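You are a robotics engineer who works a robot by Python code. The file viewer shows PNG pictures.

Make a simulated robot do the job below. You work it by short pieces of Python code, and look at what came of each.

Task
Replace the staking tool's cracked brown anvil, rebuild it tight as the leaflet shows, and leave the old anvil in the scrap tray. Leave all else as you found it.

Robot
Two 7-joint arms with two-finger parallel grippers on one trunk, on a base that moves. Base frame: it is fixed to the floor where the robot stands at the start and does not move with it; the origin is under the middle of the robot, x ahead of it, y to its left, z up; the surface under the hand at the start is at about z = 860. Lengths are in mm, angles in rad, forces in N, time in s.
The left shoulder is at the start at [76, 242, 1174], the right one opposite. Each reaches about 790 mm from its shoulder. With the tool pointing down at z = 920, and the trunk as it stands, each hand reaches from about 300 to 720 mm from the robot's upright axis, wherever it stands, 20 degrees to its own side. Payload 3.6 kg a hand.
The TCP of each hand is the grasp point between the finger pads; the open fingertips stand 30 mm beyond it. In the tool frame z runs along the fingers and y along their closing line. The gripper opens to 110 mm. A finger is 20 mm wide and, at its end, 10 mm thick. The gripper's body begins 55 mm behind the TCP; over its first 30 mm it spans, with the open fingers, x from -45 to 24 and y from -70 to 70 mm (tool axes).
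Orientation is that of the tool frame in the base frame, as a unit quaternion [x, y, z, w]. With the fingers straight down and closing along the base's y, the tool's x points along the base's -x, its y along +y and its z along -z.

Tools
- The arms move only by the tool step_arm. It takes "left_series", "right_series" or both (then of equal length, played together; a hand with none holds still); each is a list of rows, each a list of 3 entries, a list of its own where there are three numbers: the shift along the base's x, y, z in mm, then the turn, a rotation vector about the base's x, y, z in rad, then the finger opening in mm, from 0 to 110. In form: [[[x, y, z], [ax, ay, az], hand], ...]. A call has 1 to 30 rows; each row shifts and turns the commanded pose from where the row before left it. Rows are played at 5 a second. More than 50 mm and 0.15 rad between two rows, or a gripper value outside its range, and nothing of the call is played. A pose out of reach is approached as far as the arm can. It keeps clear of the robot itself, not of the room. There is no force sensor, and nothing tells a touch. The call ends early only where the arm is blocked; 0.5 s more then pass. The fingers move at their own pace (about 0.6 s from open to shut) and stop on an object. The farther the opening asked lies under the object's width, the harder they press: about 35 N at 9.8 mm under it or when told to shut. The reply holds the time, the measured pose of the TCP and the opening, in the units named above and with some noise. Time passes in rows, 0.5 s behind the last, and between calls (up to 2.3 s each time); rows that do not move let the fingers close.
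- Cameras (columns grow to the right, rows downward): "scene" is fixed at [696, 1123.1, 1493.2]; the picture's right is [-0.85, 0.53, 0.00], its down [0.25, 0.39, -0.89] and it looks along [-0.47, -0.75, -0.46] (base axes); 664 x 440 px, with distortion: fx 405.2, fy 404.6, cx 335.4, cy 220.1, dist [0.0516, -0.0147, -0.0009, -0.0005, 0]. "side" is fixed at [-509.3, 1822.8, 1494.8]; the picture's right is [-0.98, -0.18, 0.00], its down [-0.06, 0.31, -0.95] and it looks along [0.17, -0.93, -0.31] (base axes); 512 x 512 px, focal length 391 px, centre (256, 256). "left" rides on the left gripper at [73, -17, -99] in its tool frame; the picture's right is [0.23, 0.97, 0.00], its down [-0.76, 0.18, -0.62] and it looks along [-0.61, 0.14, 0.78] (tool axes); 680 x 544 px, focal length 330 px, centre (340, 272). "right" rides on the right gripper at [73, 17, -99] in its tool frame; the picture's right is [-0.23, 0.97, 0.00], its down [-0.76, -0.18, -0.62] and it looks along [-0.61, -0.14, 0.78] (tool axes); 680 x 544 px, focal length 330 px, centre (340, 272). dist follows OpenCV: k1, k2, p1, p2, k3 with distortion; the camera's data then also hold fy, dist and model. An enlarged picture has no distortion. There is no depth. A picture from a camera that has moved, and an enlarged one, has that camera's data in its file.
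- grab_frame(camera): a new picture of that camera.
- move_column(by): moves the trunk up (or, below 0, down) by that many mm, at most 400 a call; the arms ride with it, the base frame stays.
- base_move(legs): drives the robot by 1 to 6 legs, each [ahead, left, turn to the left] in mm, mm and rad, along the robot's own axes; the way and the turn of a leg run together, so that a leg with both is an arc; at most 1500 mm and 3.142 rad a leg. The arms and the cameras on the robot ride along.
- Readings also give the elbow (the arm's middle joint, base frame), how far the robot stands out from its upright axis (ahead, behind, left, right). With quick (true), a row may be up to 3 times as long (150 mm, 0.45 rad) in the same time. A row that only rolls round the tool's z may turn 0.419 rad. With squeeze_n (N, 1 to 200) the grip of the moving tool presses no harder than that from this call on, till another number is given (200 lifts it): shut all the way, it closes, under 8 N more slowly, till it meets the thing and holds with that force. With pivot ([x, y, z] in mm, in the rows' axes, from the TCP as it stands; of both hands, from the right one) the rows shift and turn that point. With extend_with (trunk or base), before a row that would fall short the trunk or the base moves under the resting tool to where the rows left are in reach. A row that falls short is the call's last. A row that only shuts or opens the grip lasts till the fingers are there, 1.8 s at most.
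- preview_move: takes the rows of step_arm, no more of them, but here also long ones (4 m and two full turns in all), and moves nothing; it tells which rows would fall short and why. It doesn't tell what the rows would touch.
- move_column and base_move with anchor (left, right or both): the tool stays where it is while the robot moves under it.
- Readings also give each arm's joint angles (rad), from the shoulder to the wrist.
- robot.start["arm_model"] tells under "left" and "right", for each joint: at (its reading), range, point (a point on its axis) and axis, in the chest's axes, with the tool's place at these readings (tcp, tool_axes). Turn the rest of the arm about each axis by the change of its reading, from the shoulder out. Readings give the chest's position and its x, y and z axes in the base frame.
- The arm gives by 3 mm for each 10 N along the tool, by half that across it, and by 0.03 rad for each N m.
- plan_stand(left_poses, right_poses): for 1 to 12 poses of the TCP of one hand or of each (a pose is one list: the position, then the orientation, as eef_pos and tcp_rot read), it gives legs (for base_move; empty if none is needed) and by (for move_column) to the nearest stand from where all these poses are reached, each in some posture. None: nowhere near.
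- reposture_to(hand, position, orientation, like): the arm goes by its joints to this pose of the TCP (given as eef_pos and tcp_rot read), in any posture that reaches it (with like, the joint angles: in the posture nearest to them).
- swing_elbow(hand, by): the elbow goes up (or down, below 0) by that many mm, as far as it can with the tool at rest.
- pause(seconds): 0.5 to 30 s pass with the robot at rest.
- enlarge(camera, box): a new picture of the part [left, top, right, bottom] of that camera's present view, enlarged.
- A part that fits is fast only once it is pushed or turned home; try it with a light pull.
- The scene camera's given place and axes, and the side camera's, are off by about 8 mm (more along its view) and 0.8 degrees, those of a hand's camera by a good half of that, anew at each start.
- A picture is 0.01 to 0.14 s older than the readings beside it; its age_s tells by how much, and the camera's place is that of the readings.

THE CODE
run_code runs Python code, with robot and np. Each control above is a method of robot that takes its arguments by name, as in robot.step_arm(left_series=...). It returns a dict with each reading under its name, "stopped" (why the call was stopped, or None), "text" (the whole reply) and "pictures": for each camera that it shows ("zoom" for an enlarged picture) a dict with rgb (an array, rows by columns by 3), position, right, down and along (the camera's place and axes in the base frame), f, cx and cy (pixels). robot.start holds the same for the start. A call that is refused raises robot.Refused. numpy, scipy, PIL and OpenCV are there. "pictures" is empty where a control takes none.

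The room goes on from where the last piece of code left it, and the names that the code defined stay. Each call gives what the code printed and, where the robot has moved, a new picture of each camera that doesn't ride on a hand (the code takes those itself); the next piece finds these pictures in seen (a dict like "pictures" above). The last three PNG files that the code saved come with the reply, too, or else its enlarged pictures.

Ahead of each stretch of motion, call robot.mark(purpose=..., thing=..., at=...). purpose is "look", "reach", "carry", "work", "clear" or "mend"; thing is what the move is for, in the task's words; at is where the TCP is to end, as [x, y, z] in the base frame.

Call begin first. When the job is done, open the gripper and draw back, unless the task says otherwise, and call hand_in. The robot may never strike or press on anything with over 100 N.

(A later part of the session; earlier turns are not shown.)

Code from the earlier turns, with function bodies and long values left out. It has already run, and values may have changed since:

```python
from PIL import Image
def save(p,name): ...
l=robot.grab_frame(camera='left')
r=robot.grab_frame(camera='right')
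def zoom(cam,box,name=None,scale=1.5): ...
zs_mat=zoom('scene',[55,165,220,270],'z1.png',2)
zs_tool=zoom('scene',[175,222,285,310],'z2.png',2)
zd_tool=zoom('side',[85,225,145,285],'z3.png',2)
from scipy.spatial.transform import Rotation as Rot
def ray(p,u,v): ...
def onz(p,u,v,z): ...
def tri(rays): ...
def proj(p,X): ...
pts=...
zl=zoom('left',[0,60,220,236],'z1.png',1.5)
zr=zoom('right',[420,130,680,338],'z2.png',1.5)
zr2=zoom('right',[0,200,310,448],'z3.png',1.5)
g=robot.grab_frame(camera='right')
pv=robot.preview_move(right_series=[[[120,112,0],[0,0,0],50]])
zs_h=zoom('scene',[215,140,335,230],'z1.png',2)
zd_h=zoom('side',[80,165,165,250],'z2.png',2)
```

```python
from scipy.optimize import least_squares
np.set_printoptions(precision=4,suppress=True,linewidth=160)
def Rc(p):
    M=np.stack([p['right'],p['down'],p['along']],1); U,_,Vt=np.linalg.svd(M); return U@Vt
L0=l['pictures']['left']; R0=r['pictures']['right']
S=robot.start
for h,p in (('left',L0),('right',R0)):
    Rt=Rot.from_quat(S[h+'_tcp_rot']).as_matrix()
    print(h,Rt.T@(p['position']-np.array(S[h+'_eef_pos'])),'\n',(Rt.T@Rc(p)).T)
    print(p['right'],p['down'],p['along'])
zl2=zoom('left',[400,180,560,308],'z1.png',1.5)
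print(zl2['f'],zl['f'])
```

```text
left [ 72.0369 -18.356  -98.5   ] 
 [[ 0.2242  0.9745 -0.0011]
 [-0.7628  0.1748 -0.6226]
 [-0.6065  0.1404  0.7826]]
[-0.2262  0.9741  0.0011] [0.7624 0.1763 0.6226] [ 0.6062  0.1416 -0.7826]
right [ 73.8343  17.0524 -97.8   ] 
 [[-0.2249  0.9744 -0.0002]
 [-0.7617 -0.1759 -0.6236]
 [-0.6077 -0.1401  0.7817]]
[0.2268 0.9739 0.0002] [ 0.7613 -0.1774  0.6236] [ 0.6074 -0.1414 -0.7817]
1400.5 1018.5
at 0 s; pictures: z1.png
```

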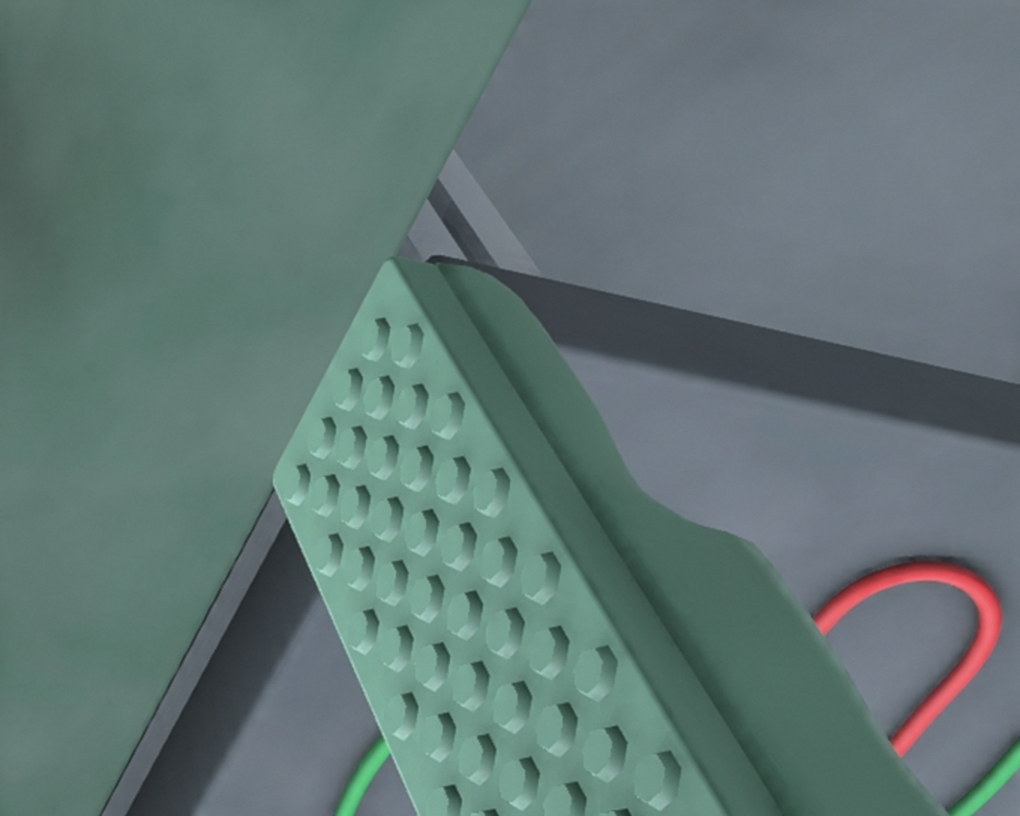

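```python
def mountR(s):
    a=np.array([-0.6071,s*0.1402,0.7821]);a/=np.linalg.norm(a)
    r_=np.array([s*0.2250,0.9744,0]);r_-=a*(a@r_);r_/=np.linalg.norm(r_)
    return np.stack([r_,np.cross(a,r_),a],1)
MR={'left':mountR(1),'right':mountR(-1)}
MP={'left':np.array([73,-17,-98.6]),'right':np.array([73,17,-98.6])}
CAMS=['scene','side','left','right']
CAL={c:np.zeros(6) for c in CAMS}
def campose(cam,p,cal=None):
    c=(cal or CAL)[cam]; R=Rc(p)
    return np.array(p['position'])+R@c[:3], R@Rot.from_rotvec(c[3:]*1e-3).as_matrix()
def toolpose(cam,p):
    Rt=Rc(p)@MR[cam].T
    return np.array(p['position'])-Rt@MP[cam],Rt
def P(cam,p,X,cal=None):
    o,R=campose(cam,p,cal); d=(np.asarray(X,float)-o)@R
    return np.stack([p['cx']+p['f']*d[...,0]/d[...,2],p['cy']+p['f']*d[...,1]/d[...,2]],-1)
def RAY(cam,p,u,v):
    o,R=campose(cam,p); d=R@np.array([(u-p['cx'])/p['f'],(v-p['cy'])/p['f'],1]); return o,d/np.linalg.norm(d)
def ONZ(cam,p,u,v,z):
    o,d=RAY(cam,p,u,v); return o+d*(z-o[2])/d[2]
OBS=[]   # (name or fixed xyz, cam, pic, u, v, sigma)
def ob(name,cam,p,u,v,s,sig=1.0): OBS.append((name,cam,p,(u+0.5)/s,(v+0.5)/s,sig))
def fing(cam,p,x,y,z=30):
    t,Rt=toolpose(cam,p); return t+Rt@np.array([x,y,z])
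ob(fing('right',R0,-10,-55),'scene',zs_h,299,443,2,1.5); ob(fing('right',R0,10,-55),'scene',zs_h,357,432,2,1.5)
ob(fing('left',L0,-10,-55),'scene',zs_h,727,816,2,1.5); ob(fing('left',L0,10,-55),'scene',zs_h,804,797,2,1.5)
ob(fing('left',L0,-10,-55),'side',zd_h,325,810,2,1.5); ob(fing('left',L0,10,-55),'side',zd_h,373,811,2,1.5)
ob(fing('left',L0,10,-55),'left',zl,926,473,1.5,3); ob(fing('left',L0,-10,-55),'left',zl,931,680,1.5,3)
ob(fing('left',L0,10,55),'left',zl2,390,256,1.5,3); ob(fing('left',L0,-10,55),'left',zl2,272,478,1.5,3)
ob(fing('right',R0,10,55),'right',zr,225,166,1.5,3); ob(fing('right',R0,-10,55),'right',zr,220,330,1.5,3)
ob(fing('right',R0,10,-55),'right',zr2,757,85,1.5,3); ob(fing('right',R0,-10,-55),'right',zr2,811,192,1.5,3)
for k,(a,b) in pts.items():
    sg=1 if k in('nutL','nutR','knob','base_nearL_bot') else 3
    ob(k,'scene',zs_tool,*a,2,sg); ob(k,'side',zd_tool,*b,2,sg)
ob('base_nearL_bot','left',zl,937,267,1.5)
ob('base_farL_bot','scene',zs_tool,598,842,2); ob('base_farL_bot','left',zl,953,726,1.5)
ob('base_nearR_bot','side',zd_tool,871,591,2); ob('base_nearR_bot','right',zr,56,263,1.5)
ob('base_farR_bot','scene',zs_tool,343,437,2); ob('base_farR_bot','right',zr,83,598,1.5)
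for k,a,b,c in (('labHT',(645,690),(513,196),(697,152)),('labLT',(748,622),(169,122),(410,216)),('labLB',(751,662),(208,112),(388,197)),('labHB',(648,730),(539,185),(673,135))):
    ob(k,'side',zd_tool,*a,2);ob(k,'left',zl,*b,1.5);ob(k,'right',zr,*c,1.5)
ob('boardc','scene',zs_tool,581,62,2,2);ob('boardc','right',zr2,843,66,1.5);ob('boardc','side',zd_h,888,1012,2,2)
for k,a,b,c in (('s2',(983,221),(7,422),None),('s3',(1018,274),(173,392),(1005,810)),('s5',(847,250),(133,522),(951,771)),('s6',(879,306),(288,497),(893,805))):
    ob(k,'scene',zs_mat,*a,2);ob(k,'right',zr2,*b,1.5)
    if c: ob(k,'side',zd_h,*c,2)
for k,a,b in (('bl1',(1136,261),(28,260)),('bl2',(1195,341),(290,206)),('bl3',(1170,348),(314,234)),('bl4',(1110,266),(57,286))):
    ob(k,'scene',zs_mat,*a,2);ob(k,'right',zr2,*b,1.5)
ob('anvilN','scene',zs_mat,1114,455,2,2);ob('anvilN','side',zd_h,798,912,2,2)
PT={}
def ba(verbose=True):
    names=sorted({o[0] for o in OBS if isinstance(o[0],str)})
    x0=[CAL[c] for c in CAMS]+[tri([RAY(o[1],o[2],o[3],o[4]) for o in OBS if isinstance(o[0],str) and o[0]==n])[0] for n in names]
    x0=np.concatenate(x0)
    pri={'scene':[6,6,10,10,10,10],'side':[6,6,10,10,10,10],'left':[3,3,4,6,6,6],'right':[3,3,4,6,6,6]}
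    def res(x):
        cal={c:x[6*i:6*i+6] for i,c in enumerate(CAMS)}
        X=dict(zip(names,x[24:].reshape(-1,3)))
        out=[(P(o[1],o[2],X[o[0]] if isinstance(o[0],str) else o[0],cal)-np.array(o[3:5]))/o[5] for o in OBS]
        return np.concatenate(out+[cal[c]/np.array(pri[c]) for c in CAMS])
    s=least_squares(res,x0,loss='soft_l1',f_scale=1.5)
    for i,c in enumerate(CAMS): CAL[c]=s.x[6*i:6*i+6]
    PT.update(dict(zip(names,s.x[24:].reshape(-1,3))))
    if verbose:
        np.set_printoptions(precision=2)
        for c in CAMS: print(c,CAL[c])
        for n in names: print(n,PT[n])
        rr=res(s.x)[:2*len(OBS)].reshape(-1,2)
        for o,e in zip(OBS,rr):
            if np.linalg.norm(e)>1.5: print('res',o[0],o[1],e*o[5])
ba()
```

```text
scene [ -2.91  -0.7   -6.93  -2.09 -10.34  11.34]
side [ 0.19  9.64 -3.06 -0.33 -3.13 14.92]
left [ 2.58  4.48  5.95  6.37  4.24 -2.49]
right [-6.1   2.86 -2.3   5.27  3.74  2.49]
anvilN [ 479.68 -121.19  888.32]
base_farL [530.44 323.95 880.94]
base_farL_bot [531.93 324.62 861.18]
base_farR_bot [535.98 114.36 860.24]
base_nearL [424.13 322.82 881.61]
base_nearL_bot [422.75 322.53 860.72]
base_nearR_bot [426.97 112.46 859.46]
bl1 [ 413.29 -349.1   869.4 ]
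bl2 [ 414.36 -250.3   868.53]
bl3 [ 425.69 -249.93  868.86]
bl4 [ 424.94 -348.68  869.74]
boardc [410.61 -60.95 861.54]
knob [478.91 219.91 983.36]
labHB [424.04 247.45 865.2 ]
labHT [424.24 247.16 874.73]
labLB [425.22 187.04 864.39]
labLT [425.11 187.3  875.49]
nutL [477.74 297.57 968.56]
nutR [480.37 142.5  969.  ]
s2 [ 467.01 -398.17  883.88]
s3 [ 467.77 -329.79  883.3 ]
s5 [ 526.48 -399.52  883.57]
s6 [ 527.06 -330.01  883.53]
top_farL [504.38 313.67 953.38]
top_nearL [449.61 310.51 952.89]
top_nearR [452.87 127.66 954.32]
res labHT side [-0.14  3.23]
at 0 s; pictures: none, as the robot has not moved
```

```python
zt=zoom('scene',[130,270,320,396],'z1.png',2)
AM=S['arm_model']
def fk(h,q,st=None):
    st=st or S; m=AM[h]; R=np.eye(3); t=np.zeros(3); pts_=[]
    for i in range(7):
        a=np.array(m['axis'][i]);a/=np.linalg.norm(a); p0=np.array(m['point'][i])
        pts_.append(R@p0+t)
        Ri=Rot.from_rotvec(a*(q[i]-m['at'][i])).as_matrix()
        t=t+R@(p0-Ri@p0); R=R@Ri
    C=np.array(st['chest axes']).T; c=np.array(st['chest position'])
    return c+C@(R@np.array(m['tcp'])+t), C@R@np.array(m['tool_axes']).T, np.array(pts_)@C.T+c
def Ryaw(y): return Rot.from_rotvec([0,0,y]).as_matrix()@np.diag([-1.,1,-1])
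def ik(h,pos,R,q0,st=None):
    lo,hi=np.array(AM[h]['range']).T.copy(); lo[6]=-20;hi[6]=20
    def f(q):
        p,Rq,_=fk(h,q,st); return np.concatenate([p-pos,300*Rot.from_matrix(Rq@R.T).as_rotvec(),0.5*(q-q0)[:6]])
    s=least_squares(f,np.clip(q0,lo+1e-3,hi-1e-3),bounds=(lo,hi)); return s.x,np.linalg.norm(s.fun[:6])
for h,pos in (('right',[480.5,141.5,987]),('left',[477.7,297,987]),('right',[479,219,960]),('left',[479,219,920]),('left',[480,-121,905]),('right',[470,40,893]),('right',[665,-172,905]),('left',[590,300,893])):
    q,e=ik(h,np.array(pos),Ryaw(0),np.array(S[h+'_joint angles'])); print(h,pos,q,round(e,2),fk(h,q)[2][3])
for a in (0.5,0.9,1.2,-4.5,-5,-5.4):
    print(a,robot.preview_move(right_series=[[[134.6,97.6,0],[0,0,0],60],[[0,0,-61],[0,0,0],60]]+[[[0,0,0],[0,0,-a/4],60]]*4)['text'])
```

```text
right [480.5, 141.5, 987] [ 1.88 -0.31 -1.81  0.98  2.38 -1.71  1.77] 0.0 [ 362.66 -120.72 1211.46]
left [477.7, 297, 987] [ 1.16  0.88 -0.8   1.86  2.34 -2.57  1.83] 0.0 [ 268.2   468.69 1074.81]
right [479, 219, 960] [ 1.67 -0.4  -1.57  0.88  2.06 -1.79  1.84] 40.36 [ 351.51  -93.18 1156.87]
left [479, 219, 920] [ 1.05  0.68 -0.86  1.85  2.07 -2.46  1.86] 0.0 [ 287.9   419.77 1026.44]
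left [480, -121, 905] [ 1.36 -0.24 -1.29  1.05  1.78 -2.09  1.92] 0.0 [ 355.    139.26 1073.35]
right [470, 40, 893] [ 1.75  0.03 -1.9   1.42  2.08 -1.48  1.81] 0.0 [ 388.99 -223.39 1171.83]
right [665, -172, 905] [ 1.66  0.09 -1.85  0.45  2.3  -1.65  0.84] 0.01 [ 388.02 -241.96 1142.62]
left [590, 300, 893] [ 1.25  0.63 -1.01  1.22  1.82 -2.06  1.16] 0.0 [ 320.74  404.92 1065.28]
0.5 every row is in reach
0.9 every row is in reach
1.2 every row is in reach
-4.5 every row is in reach
-5 every row is in reach
-5.4 right hand would fall short: row 6 (row 6: joint 2, 7 at its end (1 is at the shoulder); short by 1.0 mm and 0.244 rad; another posture of the arm reaches the last pose; with extend_with the robot looks for a place from which the rows are in reach)
at 0 s; pictures: scene, side, z1.png
```

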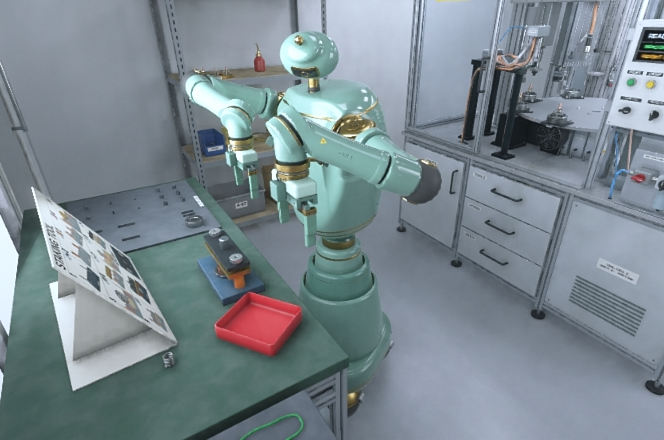

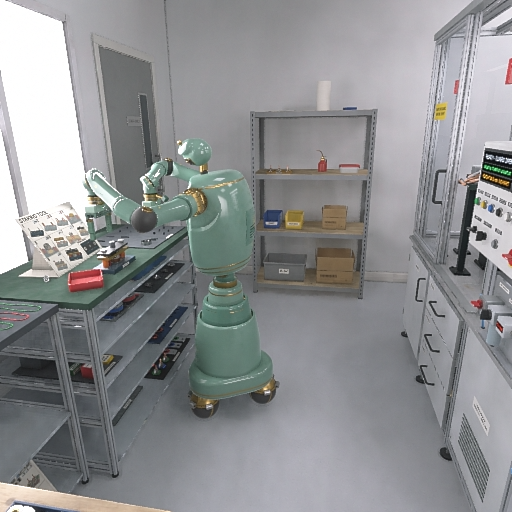

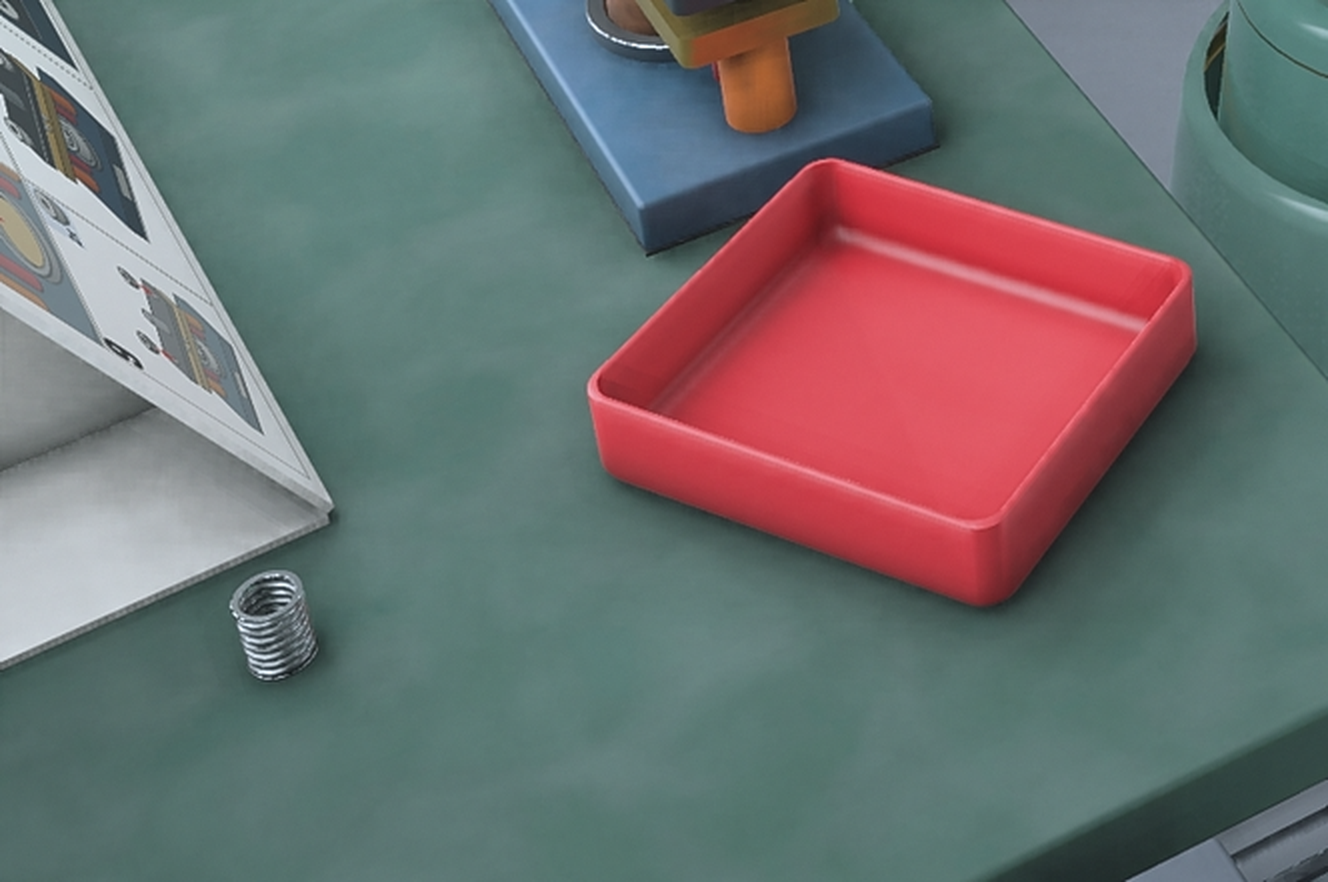

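```python
for k,a,z in (('tray1',(830,160),893),('tray2',(1192,270),893),('tray3',(988,528),893),('tray4',(590,385),893),('tray3b',(988,605),860),('leaf',(332,522),860),('spring',(280,665),860),('edge',(1328,380),860),('edge2',(1003,0),860)):
    print(k,ONZ('scene',zt,a[0]/2,a[1]/2,z))
print(ONZ('scene',zs_mat,595/2,775/2,862))
def quat(y): return Rot.from_matrix(Ryaw(y)).as_quat().tolist()
lp=[[[477.7,297,987],quat(0)],[[479,219,920],quat(1.57)],[[480,-121,905],quat(-1.57)],[[480,-121,990],quat(-1.57)],[[480,460,920],quat(0)]]
rp=[[[480.5,141.5,987],quat(0)],[[479,219,955],quat(1.57)],[[479,219,1030],quat(1.57)],[[470,40,893],quat(0)]]
try: print(robot.plan_stand(left_poses=lp,right_poses=rp)['text'])
except Exception as e:
    print(e); print(robot.plan_stand(left_poses=[a+b for a,b in lp],right_poses=[a+b for a,b in rp])['text'])
def stand(dx,dy,dz=0):
    st=dict(S); st['chest position']=np.array(S['chest position'])+[dx,dy,dz]; return st
for d in ((0,50,0),(40,50,0),(60,55,0),(40,55,-60),(40,55,-120),(40,55,60)):
    print(d)
    for h,pos in (('right',[479,219,955]),('right',[479,219,1030]),('left',[480,-121,905]),('left',[480,-121,960])):
        q,e=ik(h,np.array(pos),Ryaw(0),np.array(S[h+'_joint angles']),stand(*d)); print('  ',h,pos,q,round(e,2))
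```

```text
tray1 [471.39 349.4  893.  ]
tray2 [393.78 467.59 893.  ]
tray3 [495.95 536.35 893.  ]
tray4 [574.87 414.81 893.  ]
tray3b [497.37 532.53 860.  ]
leaf [653.41 392.95 860.  ]
spring [679.51 442.91 860.  ]
edge [365.09 503.7  860.  ]
edge2 [364.49 248.31 860.  ]
[687.9  -29.69 862.  ]
a pose must be a list of 7 entries
legs: None
by: None
(0, 50, 0)
   right [479, 219, 955] [ 1.66 -0.4  -1.57  0.82  2.1  -1.87  1.81] 1.88
   right [479, 219, 1030] [ 1.84 -0.4  -1.57  0.81  2.32 -1.96  1.86] 2.5
   left [480, -121, 905] [ 1.54 -0.4  -1.57  0.8   1.95 -1.8   1.77] 5.93
   left [480, -121, 960] [ 1.67 -0.4  -1.57  0.82  2.11 -1.87  1.82] 3.33
(40, 50, 0)
   right [479, 219, 955] [ 1.84 -0.37 -1.83  1.05  2.3  -1.63  1.86] 0.0
   right [479, 219, 1030] [ 1.98 -0.36 -1.75  1.04  2.46 -1.77  1.9 ] 0.0
   left [480, -121, 905] [ 1.36 -0.38 -1.34  0.99  1.78 -2.06  2.  ] 0.01
   left [480, -121, 960] [ 1.44 -0.38 -1.26  1.03  1.91 -2.22  2.12] 0.0
(60, 55, 0)
   right [479, 219, 955] [ 1.86 -0.33 -1.83  1.17  2.28 -1.61  1.94] 0.0
   right [479, 219, 1030] [ 2.   -0.32 -1.74  1.17  2.45 -1.74  1.97] 0.0
   left [480, -121, 905] [ 1.33 -0.38 -1.34  1.07  1.78 -2.11  2.09] 0.0
   left [480, -121, 960] [ 1.41 -0.39 -1.25  1.11  1.92 -2.28  2.21] 0.0
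(40, 55, -60)
   right [479, 219, 955] [ 1.96 -0.34 -1.77  1.08  2.43 -1.73  1.9 ] 0.0
   right [479, 219, 1030] [ 2.1  -0.35 -1.69  1.    2.6  -1.89  1.93] 0.0
   left [480, -121, 905] [ 1.47 -0.4  -1.27  1.01  1.93 -2.21  2.11] 0.01
   left [480, -121, 960] [ 1.63 -0.4  -1.28  1.    2.11 -2.25  2.16] 0.01
(40, 55, -120)
   right [479, 219, 955] [ 2.07 -0.34 -1.71  1.02  2.56 -1.86  1.92] 0.0
   right [479, 219, 1030] [ 2.2  -0.38 -1.64  0.87  2.75 -2.05  1.95] 0.0
   left [480, -121, 905] [ 1.64 -0.4  -1.28  0.99  2.13 -2.25  2.17] 0.01
   left [480, -121, 960] [ 1.86 -0.4  -1.37  0.93  2.35 -2.2   2.13] 0.01
(40, 55, 60)
   right [479, 219, 955] [ 1.72 -0.37 -1.9   1.03  2.19 -1.53  1.82] 0.0
   right [479, 219, 1030] [ 1.87 -0.34 -1.82  1.08  2.33 -1.65  1.88] 0.0
   left [480, -121, 905] [ 1.36 -0.4  -1.57  0.87  1.77 -1.76  1.84] 1.84
   left [480, -121, 960] [ 1.36 -0.4  -1.36  0.95  1.76 -2.03  1.97] 0.01
at 0 s; pictures: scene, side
```

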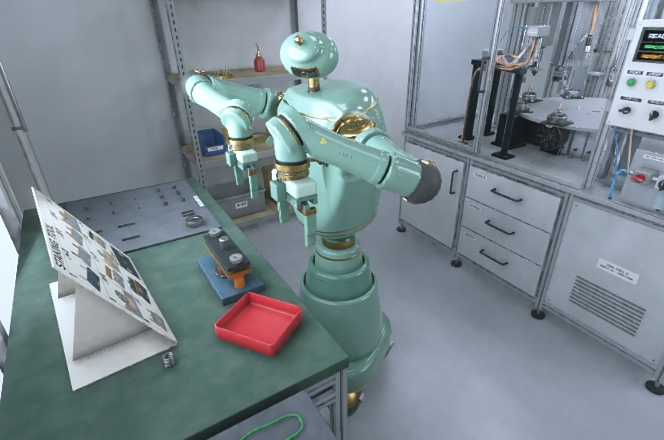

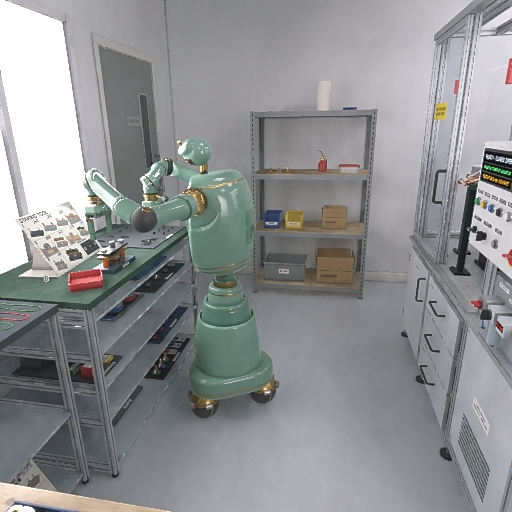

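```python
for h,pos in (('right',[480.5,141.5,987]),('right',[477.7,297,987]),('right',[484,442,905]),('right',[484,442,980]),('right',[480,-121,905]),('right',[590,160,905]),('right',[440,30,893]),('right',[520,30,893]),('left',[479,219,955]),('left',[479,219,1040])):
    q,e=ik(h,np.array(pos),Ryaw(0),np.array(S[h+'_joint angles']),stand(0,319)); print('  ',h,pos,q,round(e,2))
ref_scene=zoom('scene',[175,222,285,295]); ref_side=zoom('side',[75,215,160,300])
robot.mark(purpose='reach',thing="staking tool's nuts",at=[346,363,1048])
st=robot.base_move(legs=[[0,319,0]]); print(st['text'])
R1=robot.grab_frame(camera='right')['pictures']['right']; save(R1,'r1.png')
```

```text
right [480.5, 141.5, 987] [ 1.98  0.69 -1.89  1.84  2.21 -1.64  1.6 ] 0.0
   right [477.7, 297, 987] [ 1.94  0.24 -1.83  1.61  2.26 -1.62  1.81] 0.0
   right [484, 442, 905] [ 1.74 -0.27 -1.89  1.02  2.21 -1.55  1.71] 0.0
   right [484, 442, 980] [ 1.88 -0.24 -1.82  1.06  2.35 -1.68  1.77] 0.0
   right [480, -121, 905] [ 1.85  1.2  -1.98  1.62  2.04 -1.51  0.85] 0.0
   right [590, 160, 905] [ 1.77  0.39 -1.92  1.21  2.17 -1.51  1.23] 0.0
   right [440, 30, 893] [ 1.81  1.03 -1.98  1.98  1.9  -1.48  1.39] 0.0
   right [520, 30, 893] [ 1.8   0.84 -1.97  1.63  2.02 -1.46  1.19] 0.0
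   left [479, 219, 955] [ 1.39 -0.18 -1.19  1.2   1.94 -2.32  2.1 ] 0.0
   left [479, 219, 1040] [ 1.54 -0.21 -1.09  1.18  2.22 -2.58  2.31] 0.0
t: 3.1
left_eef_pos: [380.7, 767.8, 1105.9]
left_tcp_rot: [-0.002, 1.0, 0.0, -0.001]
left_finger_gap: 110.2
left_joint angles: [1.412, 1.445, -0.815, 1.941, 2.813, -2.656, 1.621]
left_elbow: [139.2, 867.4, 1174.6]
right_eef_pos: [345.0, 365.3, 1047.2]
right_tcp_rot: [-0.002, 1.0, 0.001, 0.0]
right_finger_gap: 110.1
right_joint angles: [2.091, 0.091, -1.684, 1.895, 2.393, -1.66, 2.255]
right_elbow: [370.8, 76.8, 1280.2]
trunk travel left (down, up): [-290.0, 473.0]
robot x, y, heading: [1.4, 317.9, 0.003]
stands out: [437.0, 270.0, 615.0, 306.0]
chest position: [57.0, 319.5, 1176.2]
chest axes: [[0.9876, 0.0029, -0.1572], [-0.003, 1.0, -0.0001], [0.1572, 0.0005, 0.9876]]
at 3 s; pictures: scene, side, r1.png
```

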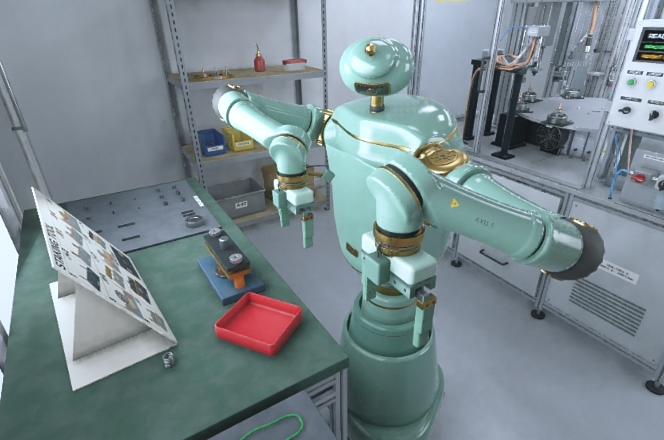

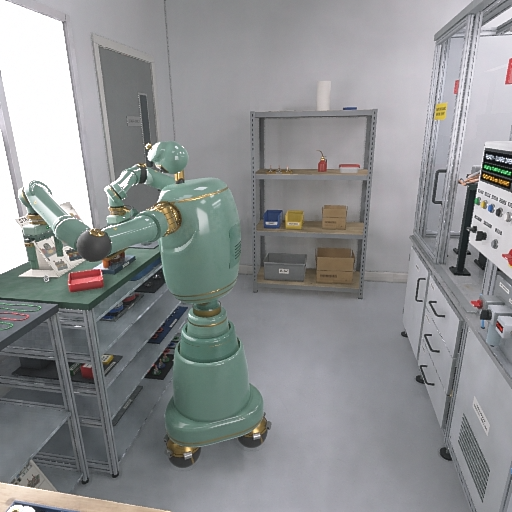

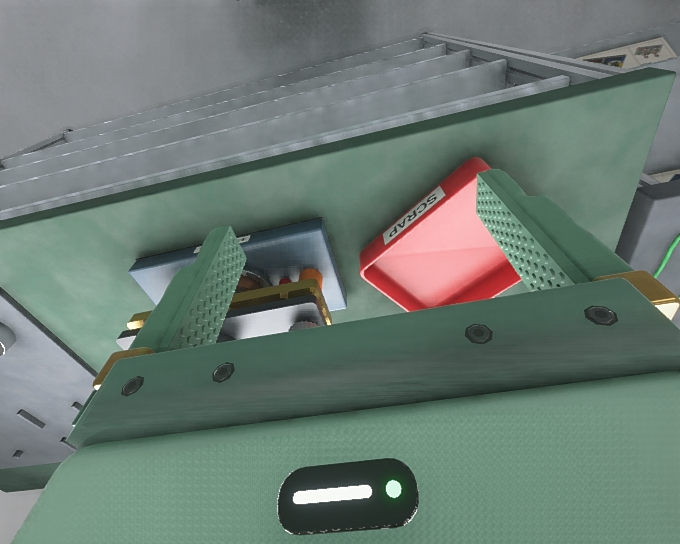

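```python
za=zoom('right',[120,200,360,392],'z1.png',1.5)
zb=zoom('scene',[250,180,360,253],'z2.png',1.5)
zc=zoom('scene',[345,285,455,358],'z3.png',1.5)
L1=robot.grab_frame(camera='left')['pictures']['left']
print(toolpose('right',R1)[0],toolpose('left',L1)[0],R1['position'],za['position'])
print(fk('right',st['right_joint angles'],st)[0],fk('left',st['left_joint angles'],st)[0])
for n in ('base_nearL_bot','base_farL_bot','base_nearR_bot','labLB','labLT','labHB','labHT'): print(n,P('right',za,PT[n])*1.5)
for x in(-10,10): print(P('scene',zb,fing('right',R1,x,-55))*1.5,P('scene',zc,fing('left',L1,x,-55))*1.5)
```

```text
[ 344.55  364.59 1047.07] [ 379.1   765.8  1105.34] [ 271.7  381.5 1145.8] [ 271.7  381.5 1145.8]
[ 345.81  364.2  1048.04] [ 379.9   766.76 1105.92]
base_nearL_bot [853.54  79.45]
base_farL_bot [962.65 416.42]
base_nearR_bot [ 62.61 257.97]
labLB [320.05 207.71]
labLT [304.99 233.35]
labHB [548.99 157.31]
labHT [539.51 180.16]
[300.35 430.75] [207.68 152.98]
[366.34 411.44] [297.41 113.71]
at 3 s; pictures: z1.png, z2.png, z3.png
```

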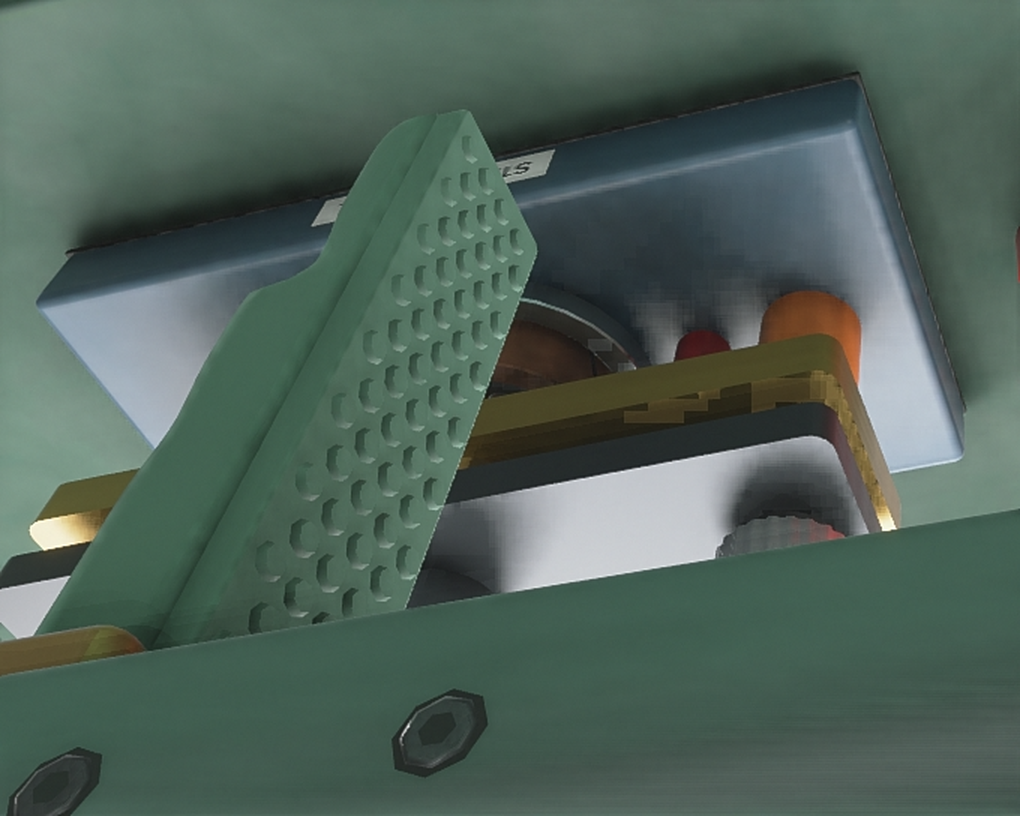

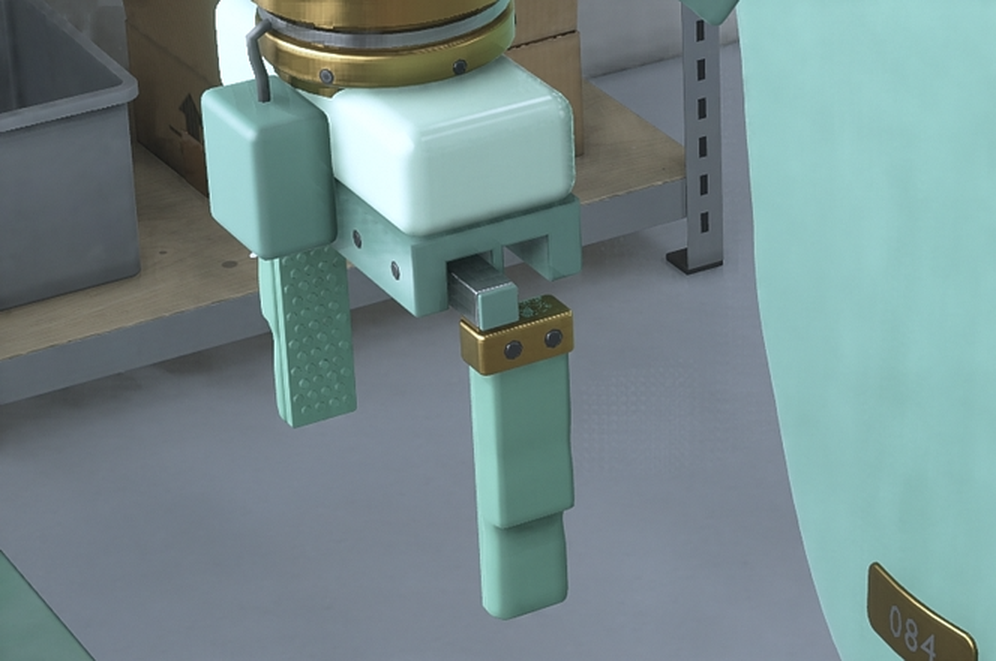

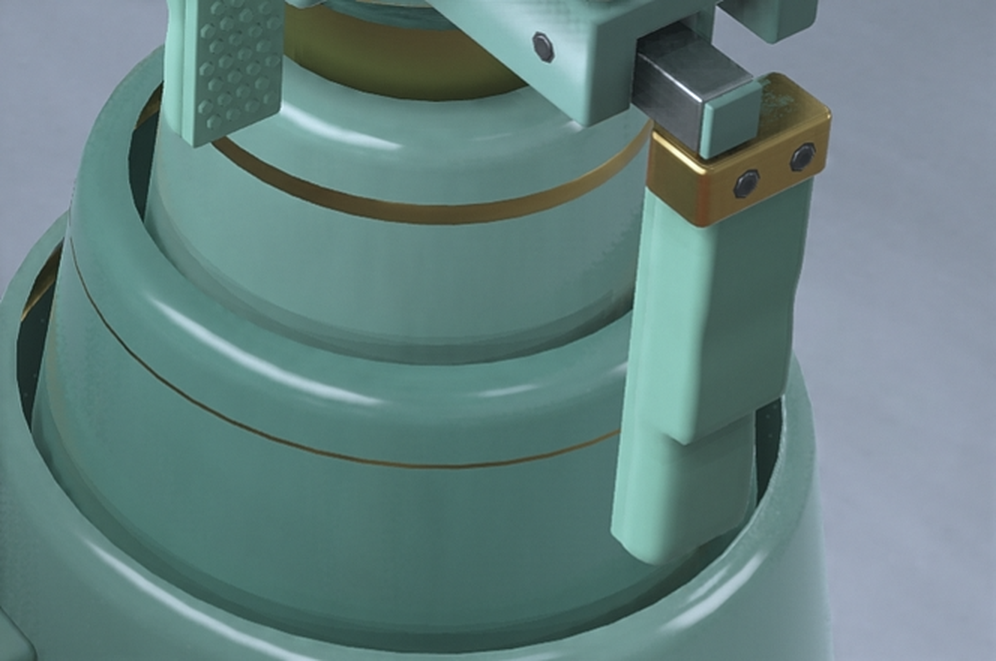

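```python
ob('base_nearL_bot','right',za,860,72,1.5);ob('base_farL_bot','right',za,968,411,1.5);ob('base_nearR_bot','right',za,66,251,1.5)
ob('labLB','right',za,326,200,1.5);ob('labLT','right',za,311,226,1.5);ob('labHB','right',za,555,149,1.5);ob('labHT','right',za,545,174,1.5)
ob(fing('right',R1,-10,-55),'scene',zb,293,428,1.5,2);ob(fing('right',R1,10,-55),'scene',zb,357,410,1.5,2)
ob(fing('left',L1,-10,-55),'scene',zc,193,148,1.5,3);ob(fing('left',L1,10,-55),'scene',zc,282,110,1.5,3)
ba(False); print({k:PT[k] for k in('nutL','nutR','knob')})
def yawof(R): return np.arctan2(-R[0,1],R[1,1])
ST=st
CMD={'right':dict(p=np.array([345.3,364.6,1047.6]),yaw=0.003,g=110.),'left':dict(p=np.array([379.9,766.8,1105.8]),yaw=0.003,g=110.)}
LOG=[]
def path(h,wps,v=42,w=0.14,blend=25,nmin=2):
    c=CMD[h]; K=[np.r_[c['p'],c['yaw'],c['g']]]
    for wp in wps:
        p,y,g=(list(wp)+[None,None])[:3]
        K.append(np.r_[K[-1][:3] if p is None else p,K[-1][3] if y is None else y,K[-1][4] if g is None else g])
    D=[K[0]]
    for i in range(1,len(K)-1):
        a,b,c_=K[i-1],K[i],K[i+1]
        fa=min(0.5,blend/max(np.linalg.norm(a[:3]-b[:3]),1e-6)); fc=min(0.5,blend/max(np.linalg.norm(c_[:3]-b[:3]),1e-6))
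        A=b+(a-b)*fa; C=b+(c_-b)*fc
        D+=[(1-t)**2*A+2*t*(1-t)*b+t*t*C for t in np.linspace(0,1,12)]
    D.append(K[-1]); D=np.array(D); d=np.diff(D,axis=0)
    m=np.maximum(np.linalg.norm(d[:,:3],axis=1)/v,np.abs(d[:,3])/w)+1e-9; s=np.r_[0,np.cumsum(m)]
    n=nmin
    while True:
        wt=np.minimum(1,np.minimum((np.arange(n)+0.8)/2.0,(n-np.arange(n)-0.4)/2.6))
        if wt.sum()>=s[-1]: break
        n+=1
    u=np.r_[0,np.cumsum(wt)]/wt.sum()*s[-1]
    return np.stack([np.interp(u,s,D[:,k]) for k in range(5)],1)
def rows(Q):
    d=np.diff(Q,axis=0); return [[[float(x) for x in e[:3]],[0,0,float(e[3])],float(np.clip(q[4],0,110))] for e,q in zip(d,Q[1:])]
def report(h,st):
    p,R,_=fk(h,st[h+'_joint angles'],st); c=CMD[h]; Rm=Rot.from_quat(st[h+'_tcp_rot']).as_matrix()
    print(h,'t',st['t'],'cmd',c['p'],round(c['yaw'],3),'| read-cmd',np.array(st[h+'_eef_pos'])-c['p'],'fk-cmd',p-c['p'],'rot mrad',(1e3*Rot.from_matrix(Rm@Ryaw(c['yaw']).T).as_rotvec()).round(0),(1e3*Rot.from_matrix(R@Ryaw(c['yaw']).T).as_rotvec()).round(0),'gap',st[h+'_finger_gap'],'j',st[h+'_joint angles'][1],st[h+'_joint angles'][6],'STOP' if st['stopped'] else '',st['stopped'] or '')
def play(Qs,**kw):
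    global ST
    n=max(len(Q) for Q in Qs.values())
    Qs={h:np.vstack([Q]+[Q[-1:]]*(n-len(Q))) for h,Q in Qs.items()}
    for i in range(0,n-1,30):
        ST=robot.step_arm(**{h+'_series':rows(Q[i:i+31]) for h,Q in Qs.items()},**kw)
        for h,Q in Qs.items():
            e=Q[i:i+31][-1]; CMD[h].update(p=e[:3].copy(),yaw=e[3],g=e[4]); report(h,ST)
        LOG.append((ST,{h:dict(c) for h,c in CMD.items()}))
        if ST['stopped'] or 'short' in ST['text']: print(ST['text']); raise RuntimeError('stopped')
    return ST
def go(h,wps,kw={},**k): return play({h:path(h,wps,**k)},**kw)
def look(h,name=None):
    p=robot.grab_frame(camera=h)['pictures'][h]
    if name: save(p,name)
    return p
robot.mark(purpose='reach',thing='left nut',at=[478,297,1030])
go('right',[([478,297,1030],-1.0,62)])
print(ST['text'])
R2=look('right','r2.png'); print(toolpose('right',R2)[0])
```

```text
{'nutL': array([477.72, 298.75, 967.74]), 'nutR': array([480.85, 142.9 , 968.19]), 'knob': array([479.18, 220.64, 982.59])}
right t 6.0 cmd [ 478.  297. 1030.] -1.0 | read-cmd [ 0.8 -1.7 -0.5] fk-cmd [ 1.29 -1.6   0.11] rot mrad [-1.  3. -3.] [-2.  2. -2.] gap 62.7 j 0.215 2.705  
t: 6.0
left_eef_pos: [380.8, 767.8, 1105.9]
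left_tcp_rot: [-0.002, 1.0, 0.0, -0.001]
left_finger_gap: 110.2
left_joint angles: [1.412, 1.445, -0.815, 1.941, 2.813, -2.656, 1.621]
left_elbow: [139.2, 867.4, 1174.6]
right_eef_pos: [478.8, 295.3, 1029.5]
right_tcp_rot: [0.481, 0.877, -0.001, -0.001]
right_finger_gap: 62.7
right_joint angles: [2.14, 0.215, -1.953, 1.599, 2.435, -1.543, 2.705]
right_elbow: [367.3, 38.6, 1289.4]
right joints allow a turn about the tool's z of: [0.698, -6.283]
trunk travel left (down, up): [-290.0, 473.0]
robot x, y, heading: [1.4, 317.8, 0.003]
stands out: [540.0, 270.0, 615.0, 349.0]
chest position: [57.1, 319.5, 1176.2]
chest axes: [[0.9876, 0.0029, -0.1572], [-0.0029, 1.0, -0.0002], [0.1572, 0.0007, 0.9876]]
[ 480.1   295.04 1029.47]
at 6 s; pictures: scene, side, r2.png
```

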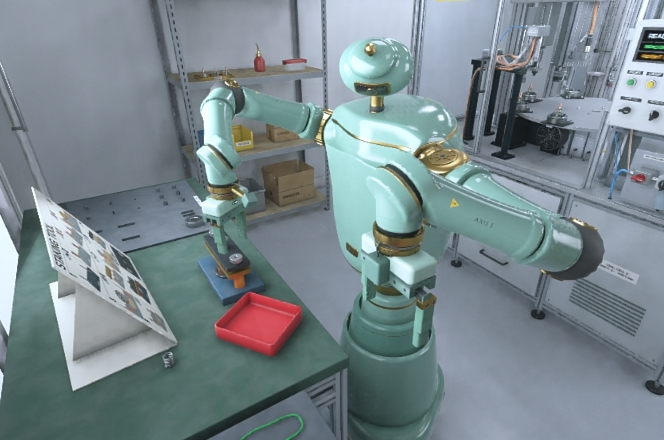

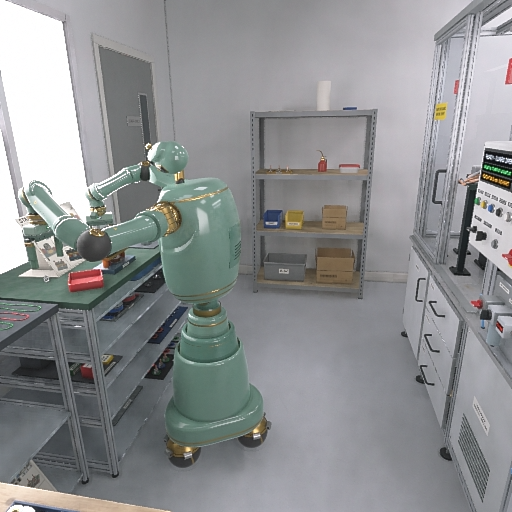

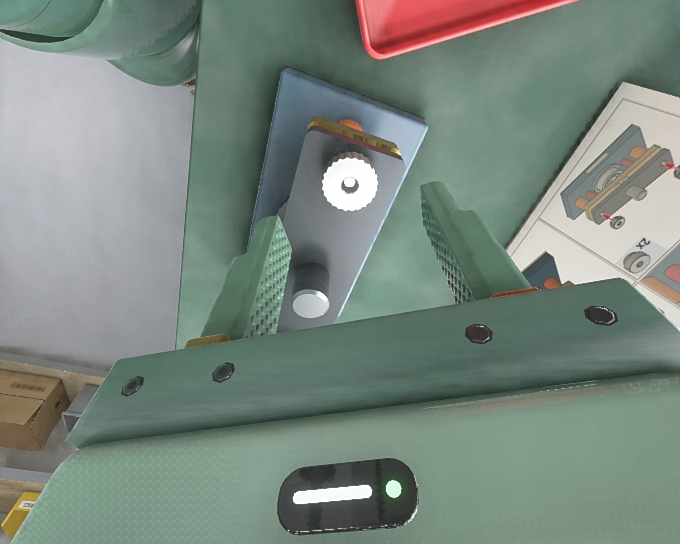

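```python
from PIL import ImageDraw
def show(cam,p,name,marks=(),lines=(),scale=1.5):
    im=Image.fromarray(p['rgb']); im=im.resize((int(im.width*scale),int(im.height*scale)),Image.LANCZOS); d=ImageDraw.Draw(im)
    for X in marks:
        u,v=P(cam,p,X)*scale-0.5; d.line([u-5,v,u+5,v],fill=(255,0,255)); d.line([u,v-5,u,v+5],fill=(255,0,255))
    for Ln in lines:
        uv=P(cam,p,np.array(Ln))*scale-0.5; d.line([tuple(x) for x in uv],fill=(0,255,0))
    im.save(name)
def circ(c,r,n=60): a=np.linspace(0,2*np.pi,n); return np.array(c)+np.stack([r*np.cos(a),r*np.sin(a),0*a],1)
z2a=zoom('right',[240,55,450,223]); z2b=zoom('right',[240,170,450,338])
t,Rt=toolpose('right',R2)
mk=list(PT.values())+[fing('right',R2,x,y) for x in(-10,10) for y in (-31.3,31.3)]+[t+Rt[:,2]*61.5]
show('right',z2a,'z1.png',mk); show('right',z2b,'z2.png',mk)
z2c=zoom('scene',[175,215,285,288]); show('scene',z2c,'z3.png',mk)
```

```text
at 6 s; pictures: z1.png, z2.png, z3.png
```

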